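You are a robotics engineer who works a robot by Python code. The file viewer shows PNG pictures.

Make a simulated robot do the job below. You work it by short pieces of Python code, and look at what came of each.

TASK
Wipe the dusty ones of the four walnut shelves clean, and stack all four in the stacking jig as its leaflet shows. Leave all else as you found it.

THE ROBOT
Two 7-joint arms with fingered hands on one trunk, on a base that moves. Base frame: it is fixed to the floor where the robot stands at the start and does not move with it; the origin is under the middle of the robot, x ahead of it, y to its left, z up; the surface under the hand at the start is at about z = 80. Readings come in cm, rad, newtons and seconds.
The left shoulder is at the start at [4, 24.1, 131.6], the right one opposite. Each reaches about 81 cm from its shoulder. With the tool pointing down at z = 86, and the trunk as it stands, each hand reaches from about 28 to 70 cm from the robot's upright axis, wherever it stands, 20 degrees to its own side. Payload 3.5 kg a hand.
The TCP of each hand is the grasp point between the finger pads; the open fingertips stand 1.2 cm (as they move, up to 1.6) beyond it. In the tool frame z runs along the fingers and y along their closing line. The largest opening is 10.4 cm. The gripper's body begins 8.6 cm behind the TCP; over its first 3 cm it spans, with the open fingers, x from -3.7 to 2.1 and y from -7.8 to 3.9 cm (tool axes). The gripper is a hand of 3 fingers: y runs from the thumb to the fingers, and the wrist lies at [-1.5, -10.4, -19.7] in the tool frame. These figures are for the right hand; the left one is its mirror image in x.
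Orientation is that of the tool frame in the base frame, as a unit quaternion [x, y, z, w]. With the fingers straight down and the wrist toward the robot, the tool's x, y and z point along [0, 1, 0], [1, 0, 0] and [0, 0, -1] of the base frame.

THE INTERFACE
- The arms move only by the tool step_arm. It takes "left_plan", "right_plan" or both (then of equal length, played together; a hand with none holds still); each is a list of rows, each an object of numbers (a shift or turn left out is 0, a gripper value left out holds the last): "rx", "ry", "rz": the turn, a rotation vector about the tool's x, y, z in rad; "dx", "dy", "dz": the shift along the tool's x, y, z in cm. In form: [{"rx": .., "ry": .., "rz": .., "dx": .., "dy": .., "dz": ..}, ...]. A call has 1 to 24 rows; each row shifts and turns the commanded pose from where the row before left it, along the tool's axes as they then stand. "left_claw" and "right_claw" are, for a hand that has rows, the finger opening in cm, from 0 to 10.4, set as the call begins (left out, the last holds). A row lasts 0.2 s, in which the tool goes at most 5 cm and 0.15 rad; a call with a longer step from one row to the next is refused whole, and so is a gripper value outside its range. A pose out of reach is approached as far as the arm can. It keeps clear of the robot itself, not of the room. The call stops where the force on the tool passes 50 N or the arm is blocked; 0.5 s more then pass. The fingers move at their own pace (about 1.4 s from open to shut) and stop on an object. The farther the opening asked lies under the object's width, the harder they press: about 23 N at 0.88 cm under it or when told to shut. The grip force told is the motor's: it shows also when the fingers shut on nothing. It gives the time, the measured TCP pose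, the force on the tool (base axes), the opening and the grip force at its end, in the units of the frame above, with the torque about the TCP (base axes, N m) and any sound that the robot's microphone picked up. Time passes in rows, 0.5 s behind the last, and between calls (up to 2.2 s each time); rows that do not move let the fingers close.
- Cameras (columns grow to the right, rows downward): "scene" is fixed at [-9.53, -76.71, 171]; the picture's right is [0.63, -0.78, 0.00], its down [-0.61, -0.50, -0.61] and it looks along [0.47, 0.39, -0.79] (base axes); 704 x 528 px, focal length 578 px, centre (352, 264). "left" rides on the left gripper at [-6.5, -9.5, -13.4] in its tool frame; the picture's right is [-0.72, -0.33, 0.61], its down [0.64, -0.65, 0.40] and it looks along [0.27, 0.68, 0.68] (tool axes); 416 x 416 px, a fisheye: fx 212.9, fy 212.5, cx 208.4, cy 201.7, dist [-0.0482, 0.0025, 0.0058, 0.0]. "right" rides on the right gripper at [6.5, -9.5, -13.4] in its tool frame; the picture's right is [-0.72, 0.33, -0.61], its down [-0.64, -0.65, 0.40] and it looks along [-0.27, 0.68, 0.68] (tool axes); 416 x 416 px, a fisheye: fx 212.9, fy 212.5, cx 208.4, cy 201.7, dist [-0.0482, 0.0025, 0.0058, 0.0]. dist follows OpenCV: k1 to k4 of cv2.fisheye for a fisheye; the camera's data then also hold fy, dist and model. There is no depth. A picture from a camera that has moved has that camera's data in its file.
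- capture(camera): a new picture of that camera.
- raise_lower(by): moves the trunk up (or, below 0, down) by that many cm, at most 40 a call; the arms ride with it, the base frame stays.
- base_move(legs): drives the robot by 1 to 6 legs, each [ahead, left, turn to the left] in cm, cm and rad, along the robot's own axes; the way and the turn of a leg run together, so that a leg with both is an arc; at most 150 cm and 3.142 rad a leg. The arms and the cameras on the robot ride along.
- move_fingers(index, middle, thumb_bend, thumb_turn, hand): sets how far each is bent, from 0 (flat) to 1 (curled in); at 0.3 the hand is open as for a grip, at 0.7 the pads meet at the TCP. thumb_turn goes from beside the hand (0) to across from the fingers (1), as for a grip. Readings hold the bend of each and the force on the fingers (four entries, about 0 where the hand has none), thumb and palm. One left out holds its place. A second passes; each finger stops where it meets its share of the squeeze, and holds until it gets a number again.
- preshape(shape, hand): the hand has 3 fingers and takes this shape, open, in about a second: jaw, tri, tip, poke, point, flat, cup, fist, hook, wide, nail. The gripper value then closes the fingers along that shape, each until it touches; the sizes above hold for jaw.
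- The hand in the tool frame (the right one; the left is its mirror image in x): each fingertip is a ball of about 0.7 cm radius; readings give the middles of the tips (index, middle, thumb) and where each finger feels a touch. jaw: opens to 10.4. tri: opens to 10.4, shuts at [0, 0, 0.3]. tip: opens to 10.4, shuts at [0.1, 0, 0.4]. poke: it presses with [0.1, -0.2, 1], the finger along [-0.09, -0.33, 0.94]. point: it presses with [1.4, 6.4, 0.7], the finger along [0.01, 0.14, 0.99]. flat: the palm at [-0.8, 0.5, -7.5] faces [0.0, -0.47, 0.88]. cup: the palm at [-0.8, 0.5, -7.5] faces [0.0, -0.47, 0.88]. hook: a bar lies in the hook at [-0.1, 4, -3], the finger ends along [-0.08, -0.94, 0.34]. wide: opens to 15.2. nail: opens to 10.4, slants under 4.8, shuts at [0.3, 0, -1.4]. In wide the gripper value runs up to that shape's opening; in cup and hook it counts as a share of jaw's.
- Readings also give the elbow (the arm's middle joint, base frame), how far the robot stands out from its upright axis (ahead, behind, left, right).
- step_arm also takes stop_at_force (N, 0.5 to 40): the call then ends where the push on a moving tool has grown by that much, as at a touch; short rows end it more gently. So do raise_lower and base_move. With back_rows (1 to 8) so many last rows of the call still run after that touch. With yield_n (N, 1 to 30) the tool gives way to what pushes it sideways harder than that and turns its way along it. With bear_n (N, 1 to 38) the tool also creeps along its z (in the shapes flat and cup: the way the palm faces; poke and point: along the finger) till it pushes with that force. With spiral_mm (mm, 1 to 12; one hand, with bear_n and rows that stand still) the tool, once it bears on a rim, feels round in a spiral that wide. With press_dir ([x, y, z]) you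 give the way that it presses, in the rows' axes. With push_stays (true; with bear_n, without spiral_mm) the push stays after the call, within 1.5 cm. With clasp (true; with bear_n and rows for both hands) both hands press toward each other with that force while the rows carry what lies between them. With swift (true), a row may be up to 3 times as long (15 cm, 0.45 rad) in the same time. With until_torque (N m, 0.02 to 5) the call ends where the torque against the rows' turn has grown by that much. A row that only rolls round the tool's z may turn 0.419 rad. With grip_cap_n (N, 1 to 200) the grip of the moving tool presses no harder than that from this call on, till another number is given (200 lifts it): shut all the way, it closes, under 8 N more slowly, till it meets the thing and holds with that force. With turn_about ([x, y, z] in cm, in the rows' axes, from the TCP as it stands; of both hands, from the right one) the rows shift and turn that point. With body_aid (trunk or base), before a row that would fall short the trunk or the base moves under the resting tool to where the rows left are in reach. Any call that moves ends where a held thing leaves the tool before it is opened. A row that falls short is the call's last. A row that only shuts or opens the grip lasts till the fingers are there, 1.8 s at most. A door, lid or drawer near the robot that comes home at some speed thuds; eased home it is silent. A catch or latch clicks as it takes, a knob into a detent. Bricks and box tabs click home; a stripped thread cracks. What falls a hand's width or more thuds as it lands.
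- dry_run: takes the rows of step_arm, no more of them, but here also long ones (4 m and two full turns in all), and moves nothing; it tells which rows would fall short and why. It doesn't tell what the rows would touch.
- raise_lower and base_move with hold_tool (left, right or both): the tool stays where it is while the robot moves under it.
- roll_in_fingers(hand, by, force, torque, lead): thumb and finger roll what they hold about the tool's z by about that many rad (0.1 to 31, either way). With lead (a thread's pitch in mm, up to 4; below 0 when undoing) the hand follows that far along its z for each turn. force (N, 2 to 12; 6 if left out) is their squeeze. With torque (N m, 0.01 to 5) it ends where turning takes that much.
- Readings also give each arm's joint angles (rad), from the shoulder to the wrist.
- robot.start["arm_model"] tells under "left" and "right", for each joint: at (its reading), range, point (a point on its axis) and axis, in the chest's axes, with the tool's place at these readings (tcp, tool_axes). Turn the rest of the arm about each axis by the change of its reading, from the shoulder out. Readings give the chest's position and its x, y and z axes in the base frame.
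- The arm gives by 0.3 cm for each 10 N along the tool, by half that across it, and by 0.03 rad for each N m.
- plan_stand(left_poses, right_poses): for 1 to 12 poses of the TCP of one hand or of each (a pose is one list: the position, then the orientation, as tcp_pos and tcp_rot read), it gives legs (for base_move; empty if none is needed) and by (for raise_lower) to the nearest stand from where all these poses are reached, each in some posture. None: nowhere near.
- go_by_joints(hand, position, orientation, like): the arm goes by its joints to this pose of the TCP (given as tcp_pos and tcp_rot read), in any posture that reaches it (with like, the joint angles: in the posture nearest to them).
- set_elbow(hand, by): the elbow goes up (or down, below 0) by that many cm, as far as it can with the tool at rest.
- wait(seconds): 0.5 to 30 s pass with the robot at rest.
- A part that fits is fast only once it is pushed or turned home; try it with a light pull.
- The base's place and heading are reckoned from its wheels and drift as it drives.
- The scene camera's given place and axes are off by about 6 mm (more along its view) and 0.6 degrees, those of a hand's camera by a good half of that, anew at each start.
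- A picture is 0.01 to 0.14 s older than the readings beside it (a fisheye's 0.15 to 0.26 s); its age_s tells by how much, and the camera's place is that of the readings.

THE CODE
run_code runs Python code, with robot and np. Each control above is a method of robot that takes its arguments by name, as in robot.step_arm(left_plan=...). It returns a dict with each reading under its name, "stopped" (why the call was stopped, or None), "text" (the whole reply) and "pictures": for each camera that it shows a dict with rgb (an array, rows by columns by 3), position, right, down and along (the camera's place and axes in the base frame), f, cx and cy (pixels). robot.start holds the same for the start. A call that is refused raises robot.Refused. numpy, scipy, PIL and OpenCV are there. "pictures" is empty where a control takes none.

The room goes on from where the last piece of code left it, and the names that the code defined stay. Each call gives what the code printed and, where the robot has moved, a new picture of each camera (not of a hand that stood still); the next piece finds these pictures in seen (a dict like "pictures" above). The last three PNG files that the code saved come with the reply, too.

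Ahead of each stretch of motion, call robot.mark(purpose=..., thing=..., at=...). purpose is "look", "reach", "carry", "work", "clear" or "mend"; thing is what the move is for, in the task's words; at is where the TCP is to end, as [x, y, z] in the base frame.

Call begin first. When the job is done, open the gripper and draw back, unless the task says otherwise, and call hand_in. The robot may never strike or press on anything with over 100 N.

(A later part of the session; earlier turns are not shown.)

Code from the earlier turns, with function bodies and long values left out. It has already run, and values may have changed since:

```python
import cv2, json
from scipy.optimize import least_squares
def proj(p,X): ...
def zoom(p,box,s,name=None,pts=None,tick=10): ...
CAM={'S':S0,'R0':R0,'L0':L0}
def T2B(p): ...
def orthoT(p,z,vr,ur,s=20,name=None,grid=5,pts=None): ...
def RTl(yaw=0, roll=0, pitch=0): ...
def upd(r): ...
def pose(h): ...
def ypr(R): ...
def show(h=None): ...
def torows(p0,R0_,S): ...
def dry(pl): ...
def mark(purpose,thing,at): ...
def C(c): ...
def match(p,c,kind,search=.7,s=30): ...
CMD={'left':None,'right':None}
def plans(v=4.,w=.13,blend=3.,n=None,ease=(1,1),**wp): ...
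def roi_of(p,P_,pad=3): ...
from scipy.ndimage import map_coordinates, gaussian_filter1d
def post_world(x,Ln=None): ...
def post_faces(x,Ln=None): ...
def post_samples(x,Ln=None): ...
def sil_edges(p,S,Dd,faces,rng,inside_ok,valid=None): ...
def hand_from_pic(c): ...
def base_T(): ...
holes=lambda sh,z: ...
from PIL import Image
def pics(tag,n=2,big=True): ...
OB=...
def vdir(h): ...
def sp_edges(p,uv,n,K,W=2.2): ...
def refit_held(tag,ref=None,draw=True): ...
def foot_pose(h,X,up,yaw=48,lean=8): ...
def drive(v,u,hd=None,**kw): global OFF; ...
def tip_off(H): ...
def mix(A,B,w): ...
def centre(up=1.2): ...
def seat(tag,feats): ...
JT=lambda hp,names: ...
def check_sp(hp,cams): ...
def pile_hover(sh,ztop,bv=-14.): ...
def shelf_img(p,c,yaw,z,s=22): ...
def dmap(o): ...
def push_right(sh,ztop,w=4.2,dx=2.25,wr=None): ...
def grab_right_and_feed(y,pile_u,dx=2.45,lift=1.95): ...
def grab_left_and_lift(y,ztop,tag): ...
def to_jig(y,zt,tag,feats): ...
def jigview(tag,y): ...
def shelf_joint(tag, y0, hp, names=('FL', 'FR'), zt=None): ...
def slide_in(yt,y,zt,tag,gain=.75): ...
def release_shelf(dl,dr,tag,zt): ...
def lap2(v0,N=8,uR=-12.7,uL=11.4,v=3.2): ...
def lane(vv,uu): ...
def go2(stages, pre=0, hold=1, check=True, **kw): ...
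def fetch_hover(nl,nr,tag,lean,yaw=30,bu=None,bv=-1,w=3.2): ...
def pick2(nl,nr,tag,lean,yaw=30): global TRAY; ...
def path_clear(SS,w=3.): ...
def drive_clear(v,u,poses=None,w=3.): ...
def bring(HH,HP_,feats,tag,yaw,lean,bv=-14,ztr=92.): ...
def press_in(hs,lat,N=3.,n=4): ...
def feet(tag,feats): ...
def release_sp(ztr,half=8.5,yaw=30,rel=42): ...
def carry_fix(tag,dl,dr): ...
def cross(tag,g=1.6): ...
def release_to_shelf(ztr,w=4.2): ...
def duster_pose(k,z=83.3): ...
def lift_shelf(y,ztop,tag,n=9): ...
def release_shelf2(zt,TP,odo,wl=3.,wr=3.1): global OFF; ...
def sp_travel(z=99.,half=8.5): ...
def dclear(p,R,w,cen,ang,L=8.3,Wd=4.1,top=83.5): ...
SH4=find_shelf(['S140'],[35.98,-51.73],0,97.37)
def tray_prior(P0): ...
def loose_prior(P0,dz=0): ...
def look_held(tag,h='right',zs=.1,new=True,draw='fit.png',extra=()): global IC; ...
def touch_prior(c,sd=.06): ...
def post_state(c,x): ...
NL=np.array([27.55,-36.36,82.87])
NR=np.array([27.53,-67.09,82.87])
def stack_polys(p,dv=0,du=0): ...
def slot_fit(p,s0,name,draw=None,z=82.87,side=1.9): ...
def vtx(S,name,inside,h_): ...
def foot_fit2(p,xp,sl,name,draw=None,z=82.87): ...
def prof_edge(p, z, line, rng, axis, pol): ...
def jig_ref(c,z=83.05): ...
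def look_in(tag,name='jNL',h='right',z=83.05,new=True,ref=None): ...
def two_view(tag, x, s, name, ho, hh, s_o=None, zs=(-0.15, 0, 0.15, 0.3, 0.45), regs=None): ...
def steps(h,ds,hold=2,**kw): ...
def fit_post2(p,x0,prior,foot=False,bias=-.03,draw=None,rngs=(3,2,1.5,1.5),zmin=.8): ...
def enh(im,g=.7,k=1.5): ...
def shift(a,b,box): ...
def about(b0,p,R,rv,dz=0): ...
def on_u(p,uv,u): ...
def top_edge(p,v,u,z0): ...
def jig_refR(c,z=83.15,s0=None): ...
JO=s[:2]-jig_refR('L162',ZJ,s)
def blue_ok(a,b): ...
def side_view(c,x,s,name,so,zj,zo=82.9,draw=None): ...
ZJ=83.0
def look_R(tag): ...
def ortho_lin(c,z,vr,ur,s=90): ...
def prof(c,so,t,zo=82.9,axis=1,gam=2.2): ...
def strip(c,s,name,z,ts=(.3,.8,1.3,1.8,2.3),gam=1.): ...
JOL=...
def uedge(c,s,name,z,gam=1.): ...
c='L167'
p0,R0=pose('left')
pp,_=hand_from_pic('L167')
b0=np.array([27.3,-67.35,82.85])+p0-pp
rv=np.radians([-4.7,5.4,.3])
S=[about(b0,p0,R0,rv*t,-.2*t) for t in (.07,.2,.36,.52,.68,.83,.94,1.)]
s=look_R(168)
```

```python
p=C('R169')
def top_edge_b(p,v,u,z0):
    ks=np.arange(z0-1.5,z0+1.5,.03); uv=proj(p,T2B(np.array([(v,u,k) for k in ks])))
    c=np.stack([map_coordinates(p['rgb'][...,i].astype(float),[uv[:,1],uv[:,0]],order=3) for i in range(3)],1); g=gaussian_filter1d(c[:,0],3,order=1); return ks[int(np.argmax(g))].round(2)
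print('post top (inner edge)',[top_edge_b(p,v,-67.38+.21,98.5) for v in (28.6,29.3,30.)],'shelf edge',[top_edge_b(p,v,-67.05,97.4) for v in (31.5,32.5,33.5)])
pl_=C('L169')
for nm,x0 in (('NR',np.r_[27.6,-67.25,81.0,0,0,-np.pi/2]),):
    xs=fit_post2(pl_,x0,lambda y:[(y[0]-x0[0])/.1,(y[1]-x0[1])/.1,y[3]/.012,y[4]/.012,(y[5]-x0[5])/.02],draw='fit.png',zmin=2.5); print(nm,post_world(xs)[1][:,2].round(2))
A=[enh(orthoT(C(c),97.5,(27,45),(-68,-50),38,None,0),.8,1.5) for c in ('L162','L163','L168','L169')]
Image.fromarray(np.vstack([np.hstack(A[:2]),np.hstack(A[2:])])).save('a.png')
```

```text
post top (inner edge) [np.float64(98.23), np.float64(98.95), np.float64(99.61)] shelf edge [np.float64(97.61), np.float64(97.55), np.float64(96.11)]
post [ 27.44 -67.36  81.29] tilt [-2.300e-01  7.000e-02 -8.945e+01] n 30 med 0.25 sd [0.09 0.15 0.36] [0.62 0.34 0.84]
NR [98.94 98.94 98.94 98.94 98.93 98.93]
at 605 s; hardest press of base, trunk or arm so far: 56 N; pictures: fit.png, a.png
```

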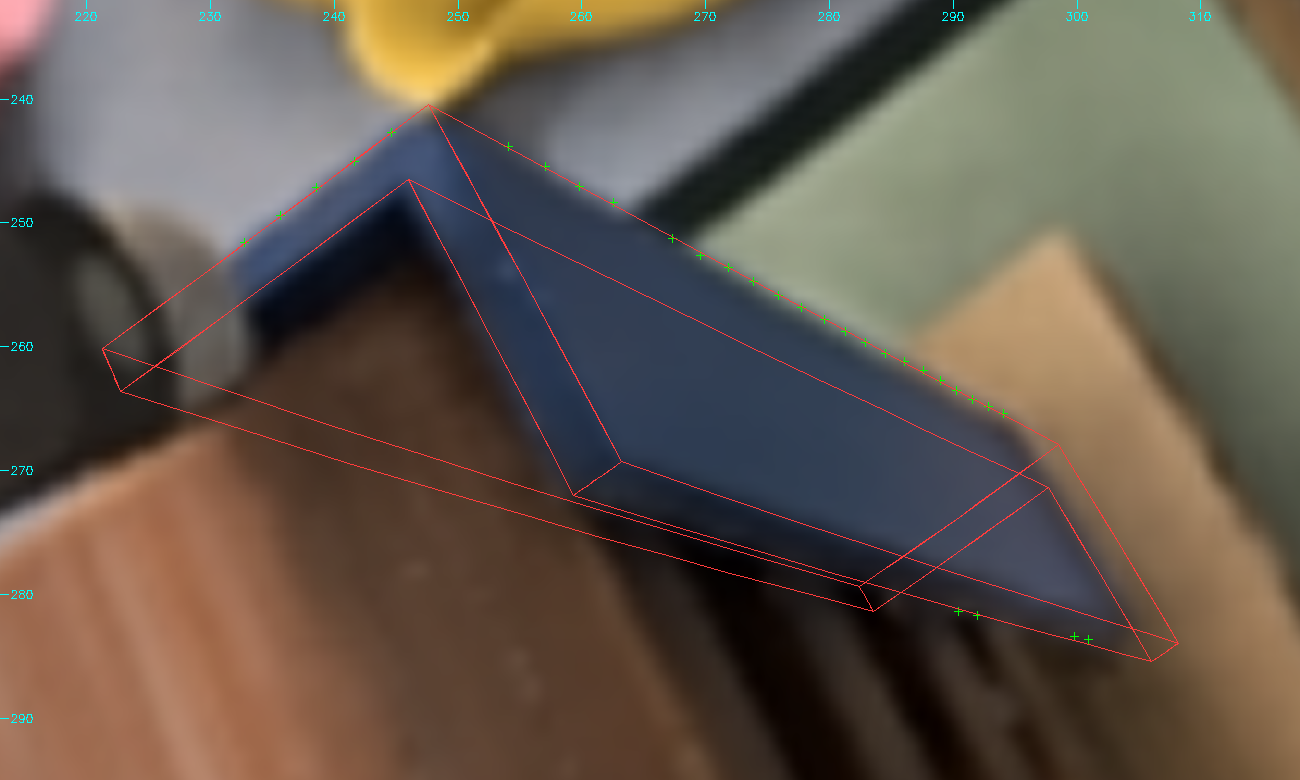

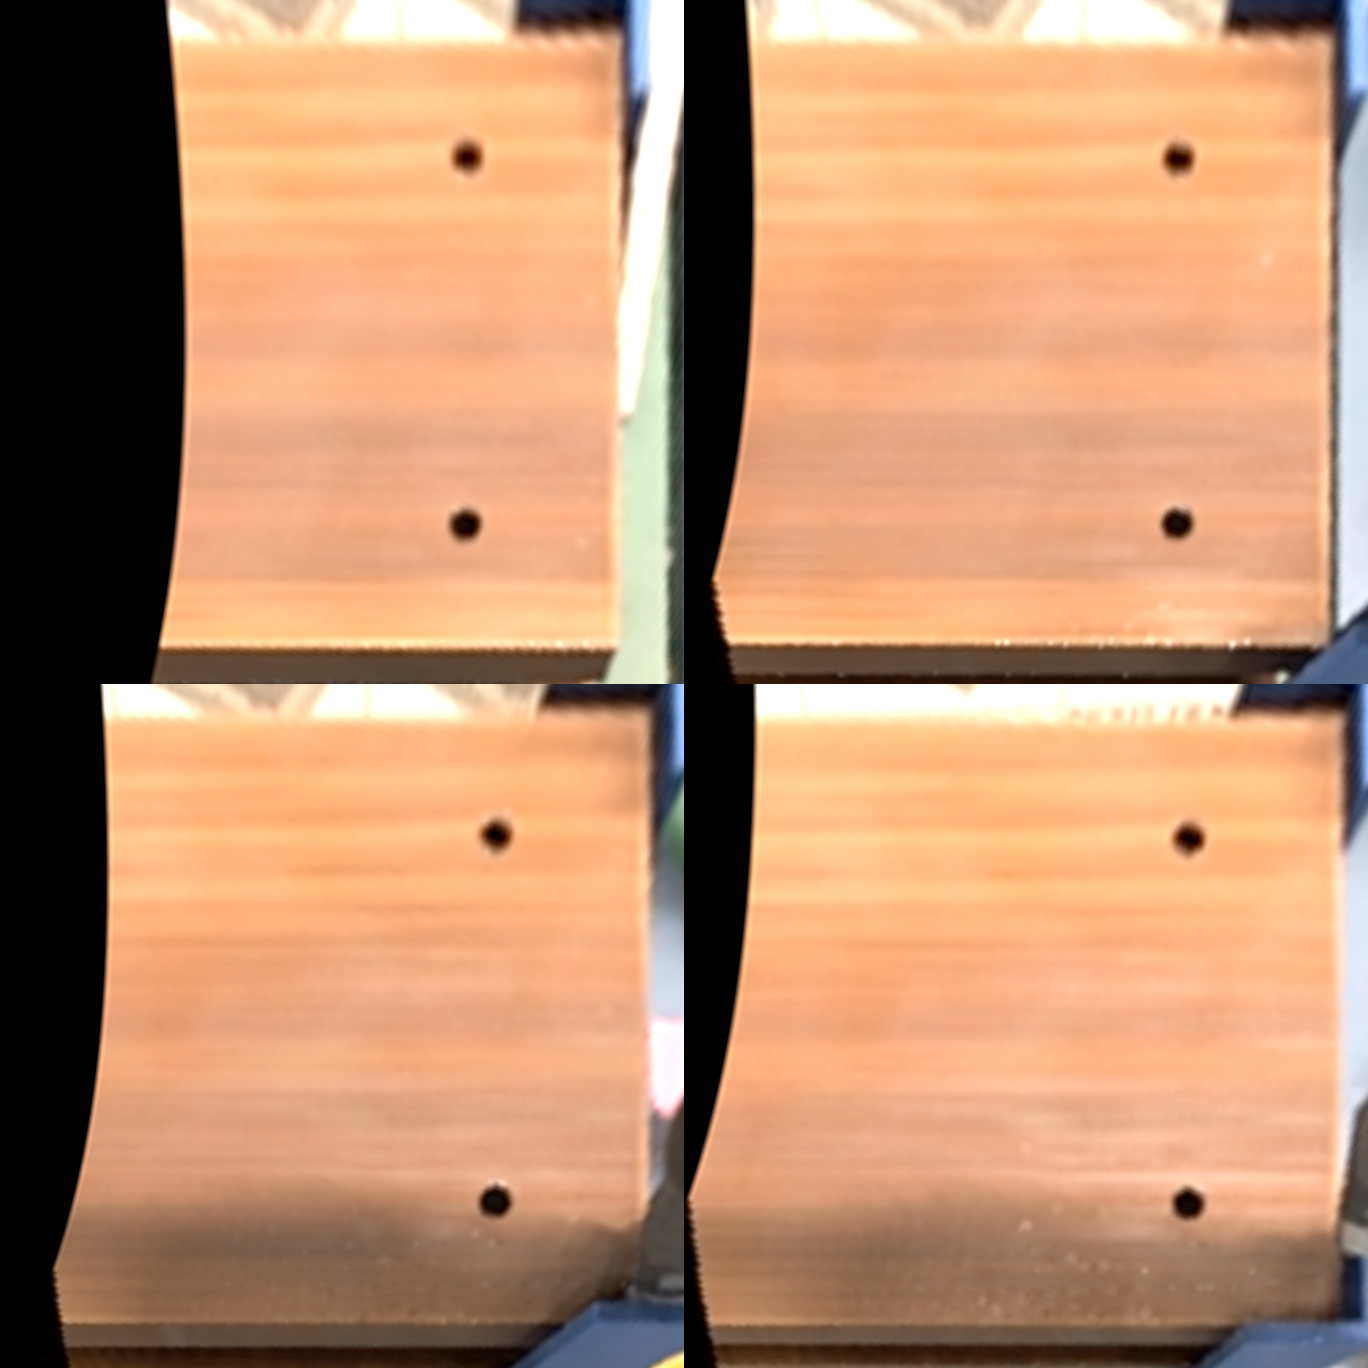

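```python
sL=np.r_[jig_refR('L169',ZJ)+JO,ZJ]; sR=np.array([27.54,-67.38,82.9])
def shifted(p,d):
    q=dict(p); q['position']=p['position']+T2B(d); return q
cams=[shifted(C('L169'),NR-sL),shifted(C('R169'),NR-sR),C('S169')]
def blue_ok(a,b):
    ib=lambda c:c[2]>c[0]*1.15 and c[2]>c[1]*1.05 and c[2]>33
    return ib(a) and (not ib(b) or b[0]>a[0]+35)
def fit_multi(cams,x0,S0,draw=None):
    x=np.array(x0,float)
    for rng in (3,2,1.5,1.5):
        S,Dd=post_samples(x); F=post_faces(x); hgt=(S-x[:3])@post_world(x)[2][:,2]
        E=[[a for a in sil_edges(p,S,Dd,F,rng,blue_ok) if hgt[a[0]]>2.6] for p in cams]
        def res(y):
            S,_=post_samples(y); r=[]
            for p,e in zip(cams,E):
                if e: r+=list((((proj(p,T2B(S[[i for i,_,_ in e]]))-np.array([q for _,q,_ in e]))*np.array([n for _,_,n in e])).sum(1))/.3)
            return np.r_[r,(y[:2]-S0[:2])/.08,y[3:5]/.02,(y[5]-x0[5])/.02,(y[2]-x0[2])/2]
        x=least_squares(res,x,loss='cauchy',f_scale=1.5).x
    print('foot',x[:3].round(2),'tilt',np.degrees(x[3:]).round(2),'top',post_world(x)[1][:,2].mean().round(2),[len(e) for e in E])
    if draw:
        ims=[]
        for p,e in zip(cams,E):
            r=roi_of(p,np.vstack(post_faces(x)),8); s=min(600/(r[3]-r[1]),550/(r[2]-r[0])); im=zoom(p,r,s,None,[q for _,q,_ in e])
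            for Fc in post_faces(x): cv2.polylines(im,[np.round((proj(p,T2B(Fc))-r[:2])*s).astype(np.int32)],True,(255,60,60),1)
            ims.append(np.pad(im,((0,601-im.shape[0]),(0,0),(0,0))))
        Image.fromarray(np.hstack(ims)).save(draw)
    return x
xs=fit_multi(cams[:2],np.r_[NR[:2],81.2,0,0,-np.pi/2],NR,'fit.png')
xs=fit_multi(cams[1:2],np.r_[NR[:2],81.2,0,0,-np.pi/2],NR)
print(shift('R168','R169',(236,125,249,136)))
# the first front post, the same way
camsN=[shifted(C('R156'),NL-np.r_[jig_ref('R156')+JOL,83.05]),shifted(C('L156'),NL-np.array([27.69,-36.09,82.87]))]
xn=fit_multi(camsN,np.r_[NL[:2],81.2,0,0,np.pi],NL,'o1.png')
```

```text
foot [ 27.43 -67.09  80.82] tilt [  0.11   0.38 -90.64] top 98.47 [31, 57]
foot [ 27.46 -67.05  80.6 ] tilt [ -1.77   0.93 -90.06] top 98.19 [61]
(array([0.  , 0.33]), np.float32(0.68))
foot [ 27.54 -36.33  80.68] tilt [5.0000e-02 3.1000e-01 1.7951e+02] top 98.32 [44, 63]
at 605 s; hardest press of base, trunk or arm so far: 56 N; pictures: fit.png, o1.png
```

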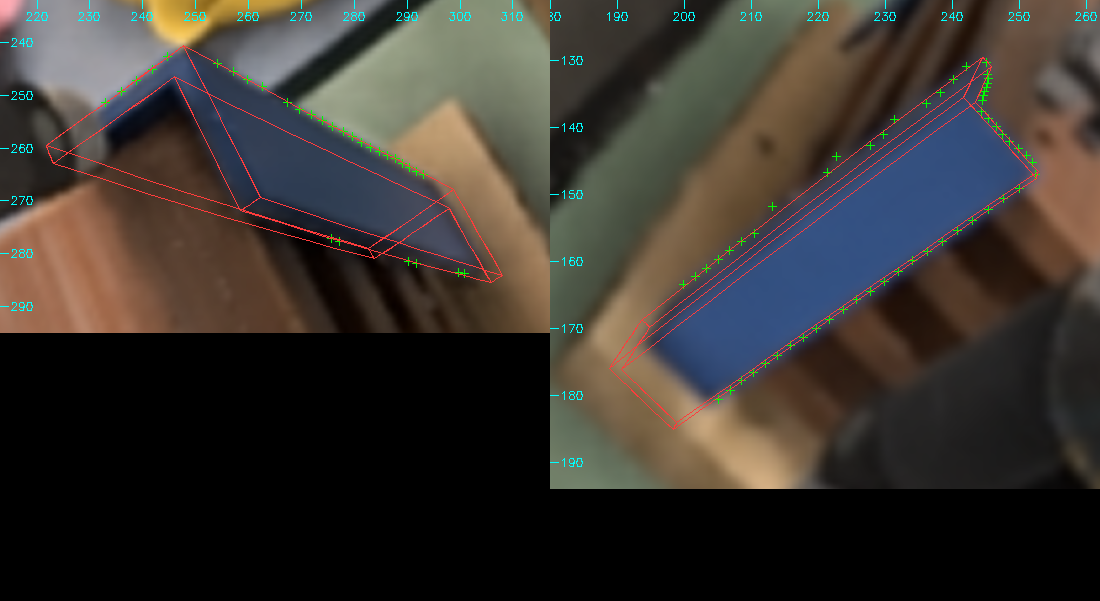

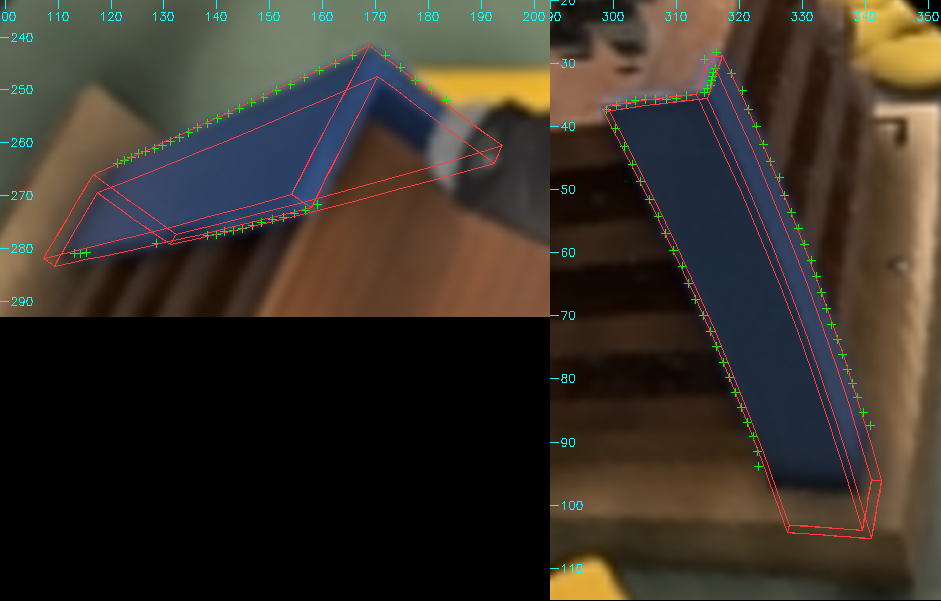

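```python
OB['NR']=[(np.array([27.3,-67.35,82]),np.array([30.7,-66.85,98.6])),(np.array([27.3,-67.35,82]),np.array([27.8,-64,98.6]))]
CMD['left']=CMD['right']=None
b,_=base_T(); E=np.array([b[0]+42.5,b[1]+21,112.])
mark('clear','stacked shelves',E)
W=[(E,RTl(-60))]
pl,SS=plans(2.5,.1,left=W); t=dry(pl); print(t); n_=len(SS['left']); SS['right']=[pose('right')]*n_; m=path_clear(SS,8.)
assert 'every row' in t and m>2
r=upd(robot.step_arm(left_plan=pl['left_plan']+[{'dx':0.}],right_plan=[{'dx':0.}]*(n_+1),left_claw=8,right_claw=8)); show()
pics(170,6)
```

```text
every row is in reach
left fingertips at the last pose, as now bent (base frame): [[6.9, -64.8, 111.7], [8.5, -64.3, 111.7], [6.3, -60.9, 111.8]]
left min clearance (3.4, 'NR') row 0 [ 28.5 -67.3 102.9]
right min clearance (23.14, 'NR') row 0 [ 26.1 -96.4 102.2]
hand-hand 16.16
left [ 22.13 -61.84 112.12] ypr [-59.8  -0.1   0.2] F [ 0.5 -0.4  1.2] Tq [0.02, 0.02, 0.0] open 8.17 grip 0.1 ff [0.0, 0.0, 0.0, 0.0, 0.0, 0.1]
    q [1.018, 1.019, -0.737, 2.049, 1.531, -1.323, -0.173] elbow [ -0.7 -34.2 121.8]
right [ 26.12 -96.37 102.17] ypr [89.3 -2.2  0.7] F [ 0.2 -0.1 -0.4] Tq [-0.02, -0.01, -0.01] open 8.06 grip 0.0 ff [0.1, 0.1, 0.1, 0.0, 0.0, 0.0]
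    q [1.482, 0.798, -1.616, 1.667, 1.913, -0.916, -0.874] elbow [   7.1 -126.3  126. ]
    stopped: None t 606.6 []
at 607 s; hardest press of base, trunk or arm so far: 56 N; pictures: scene, right, left, s.png, h.png
```

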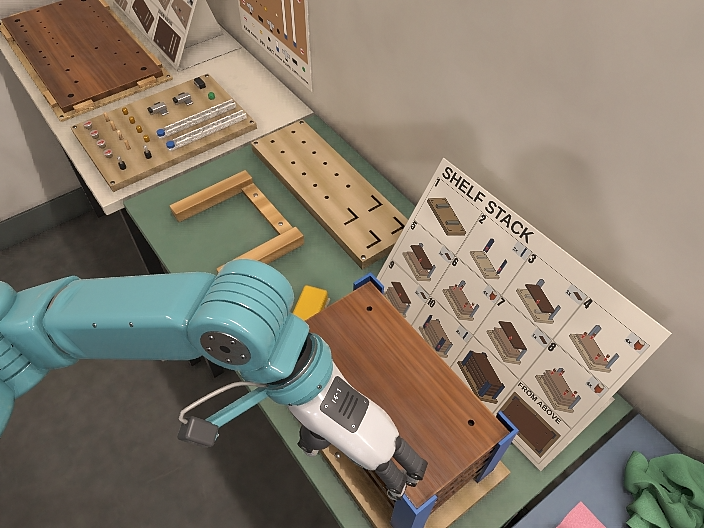

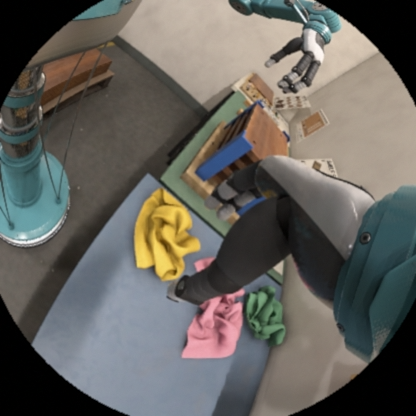

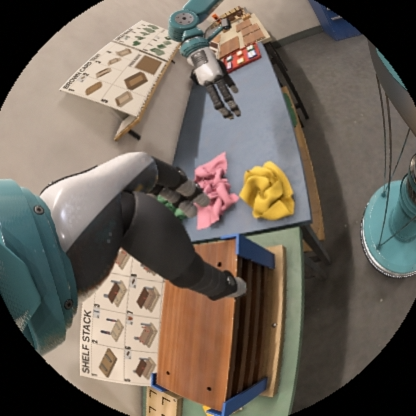

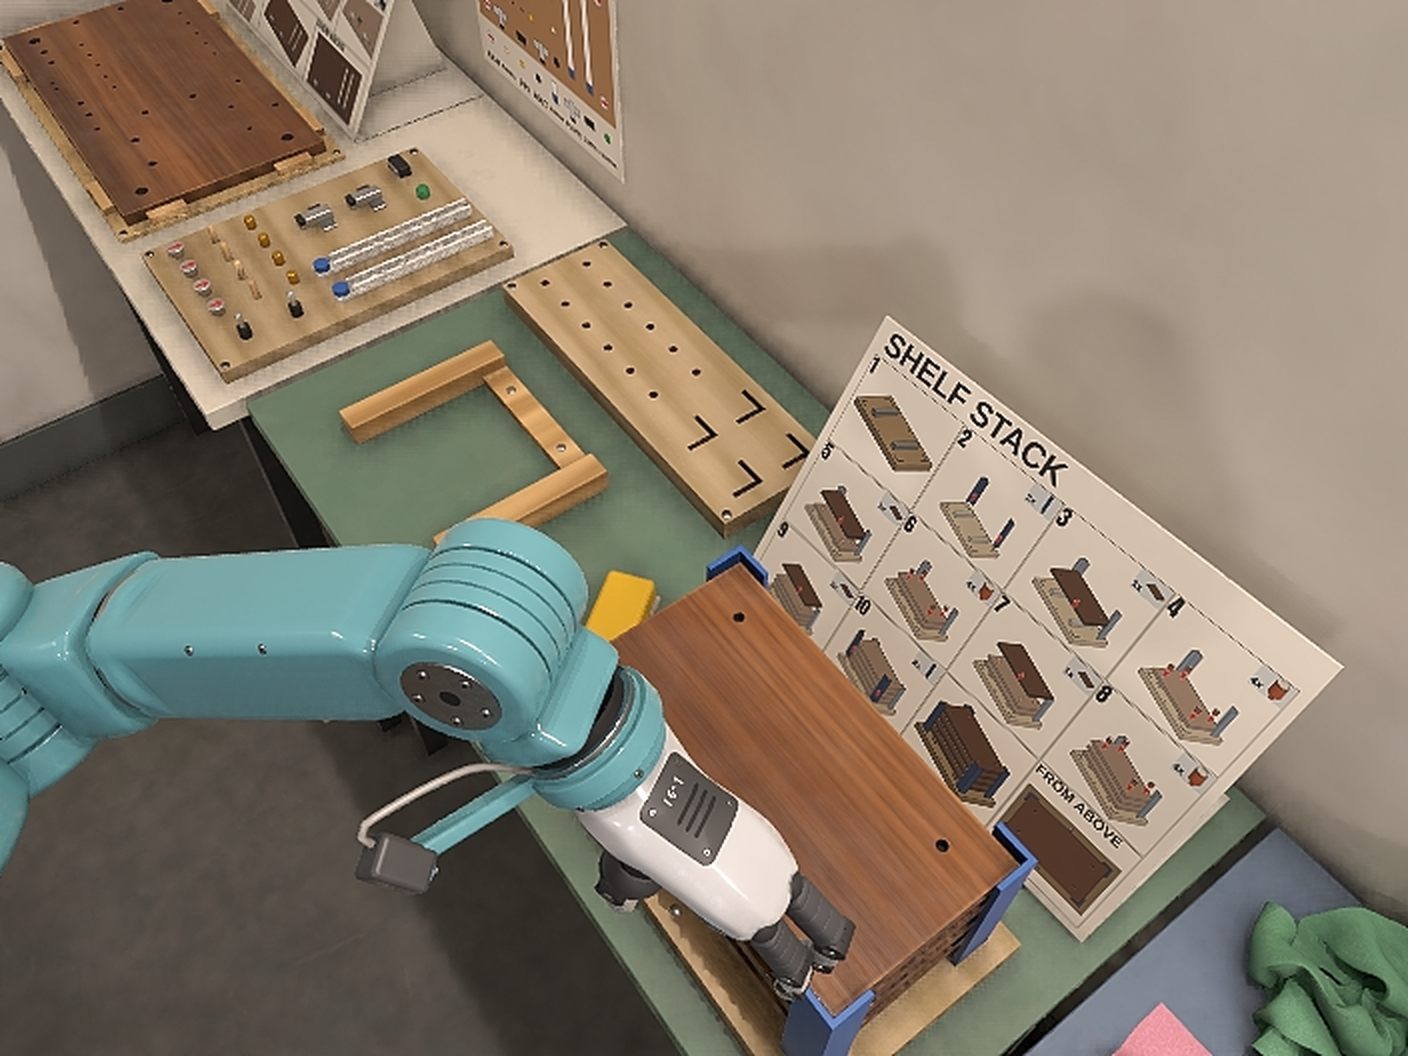

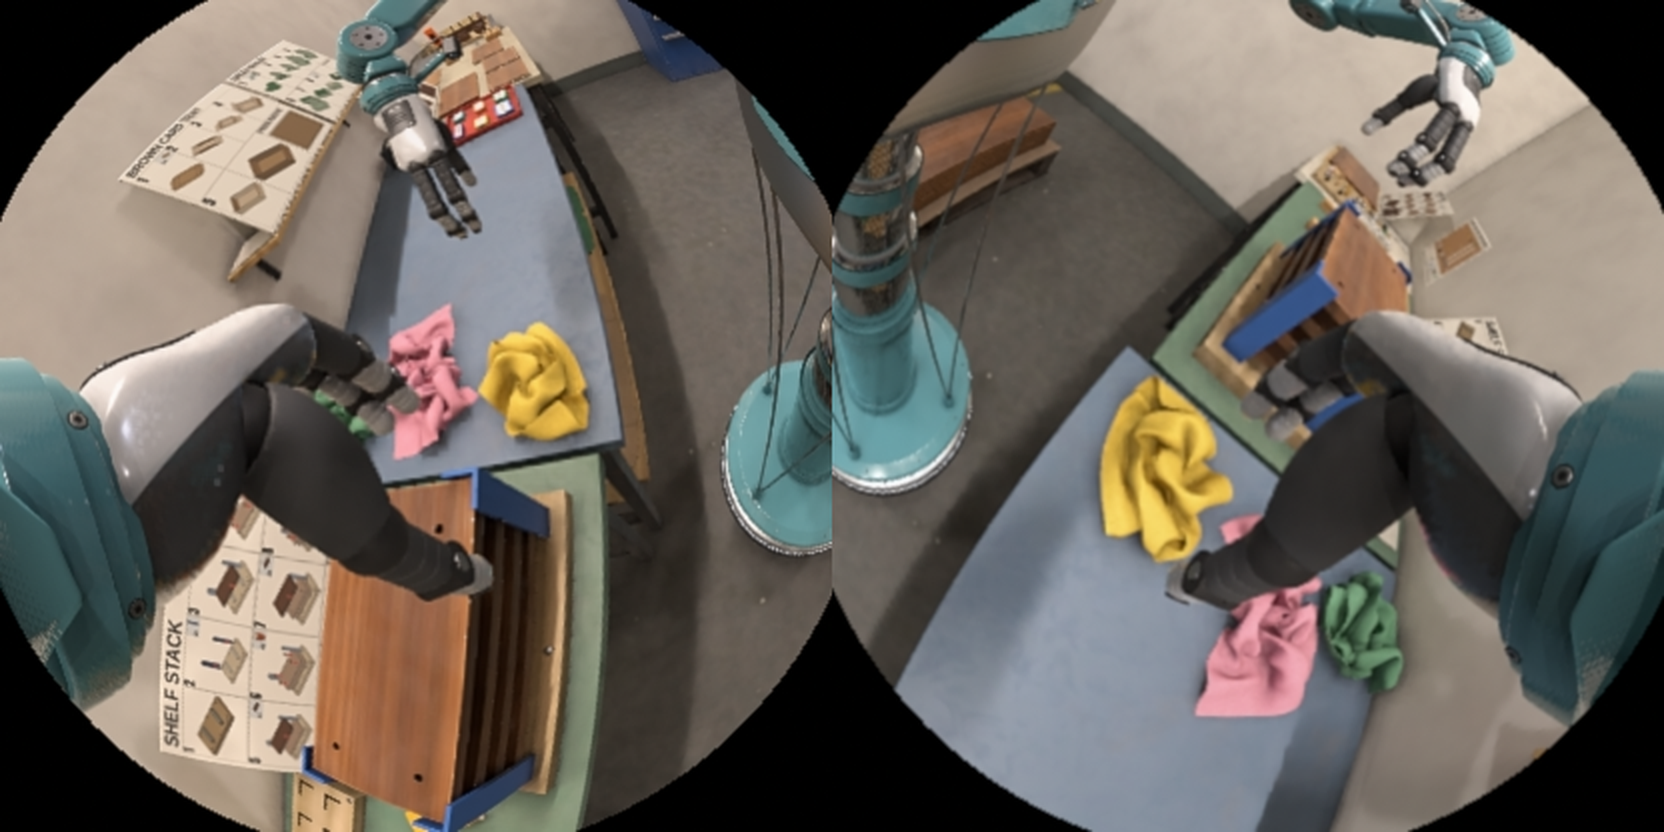

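```python
s0=robot.start['pictures']['scene']['rgb'].astype(np.uint8); s1=CAM['S162']['rgb'].astype(np.uint8); s2=CAM['S170']['rgb'].astype(np.uint8)
Image.fromarray(np.vstack([np.hstack([s0,s2]),np.hstack([s1,np.clip(np.abs(s0.astype(int)-s2)*3,0,255).astype(np.uint8)])])).save('a.png')
p=C('S170')
for n,X,k in holes(SH4,97.37):
    q,sc=match(p,X,'hole',1.); print(n,(q-X).round(2),round(sc,2))
zoom(C('L170'),(140,225,300,416),5,'o1.png')
```

```text
FL [0.04 0.01 0.  ] 0.98
NL [-0.89  0.86  0.  ] 0.35
FR [ 0.02 -0.    0.  ] 0.97
NR [0. 0. 0.] -1
at 607 s; hardest press of base, trunk or arm so far: 56 N; pictures: a.png, o1.png
```

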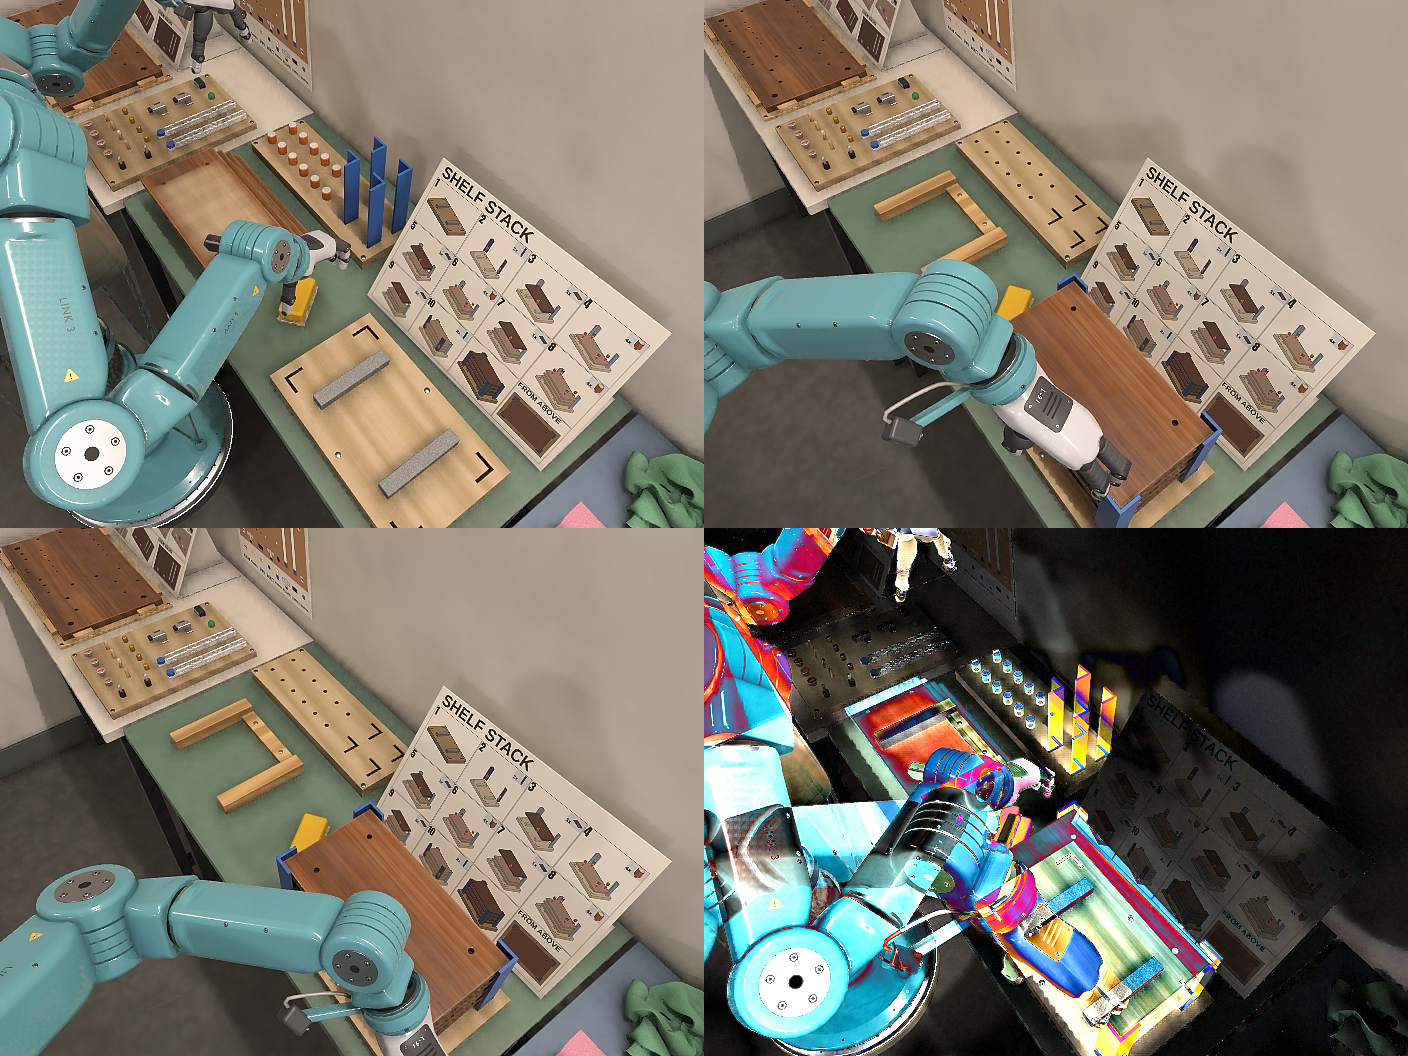

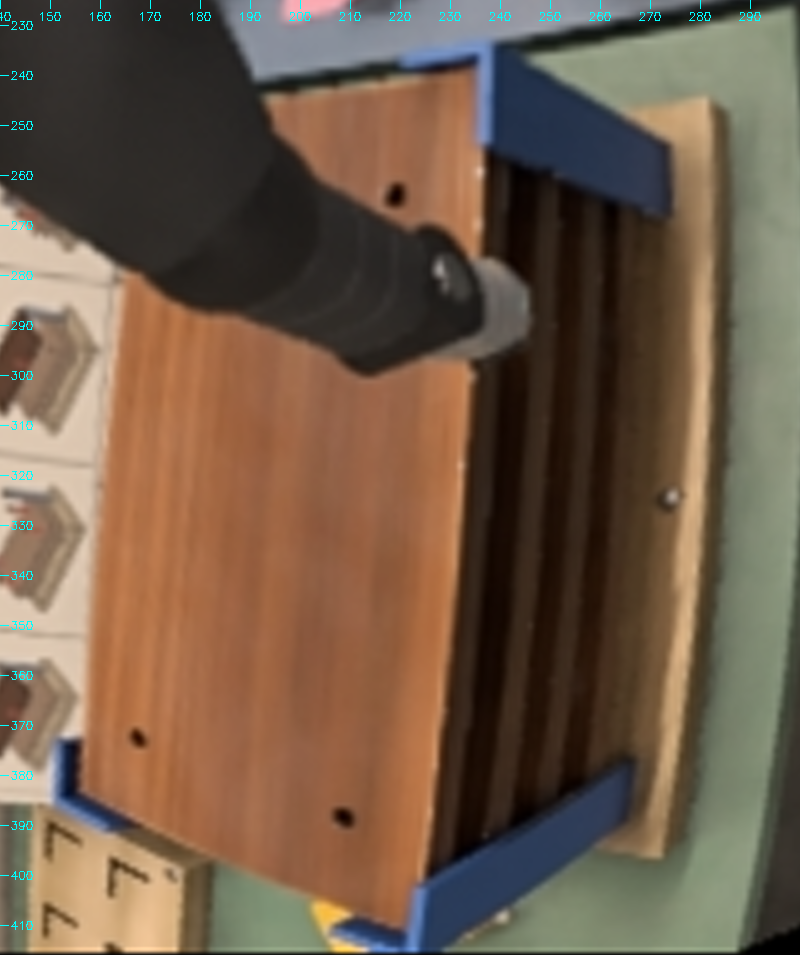

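Request:
hand_in()

```text
Handed in.
```

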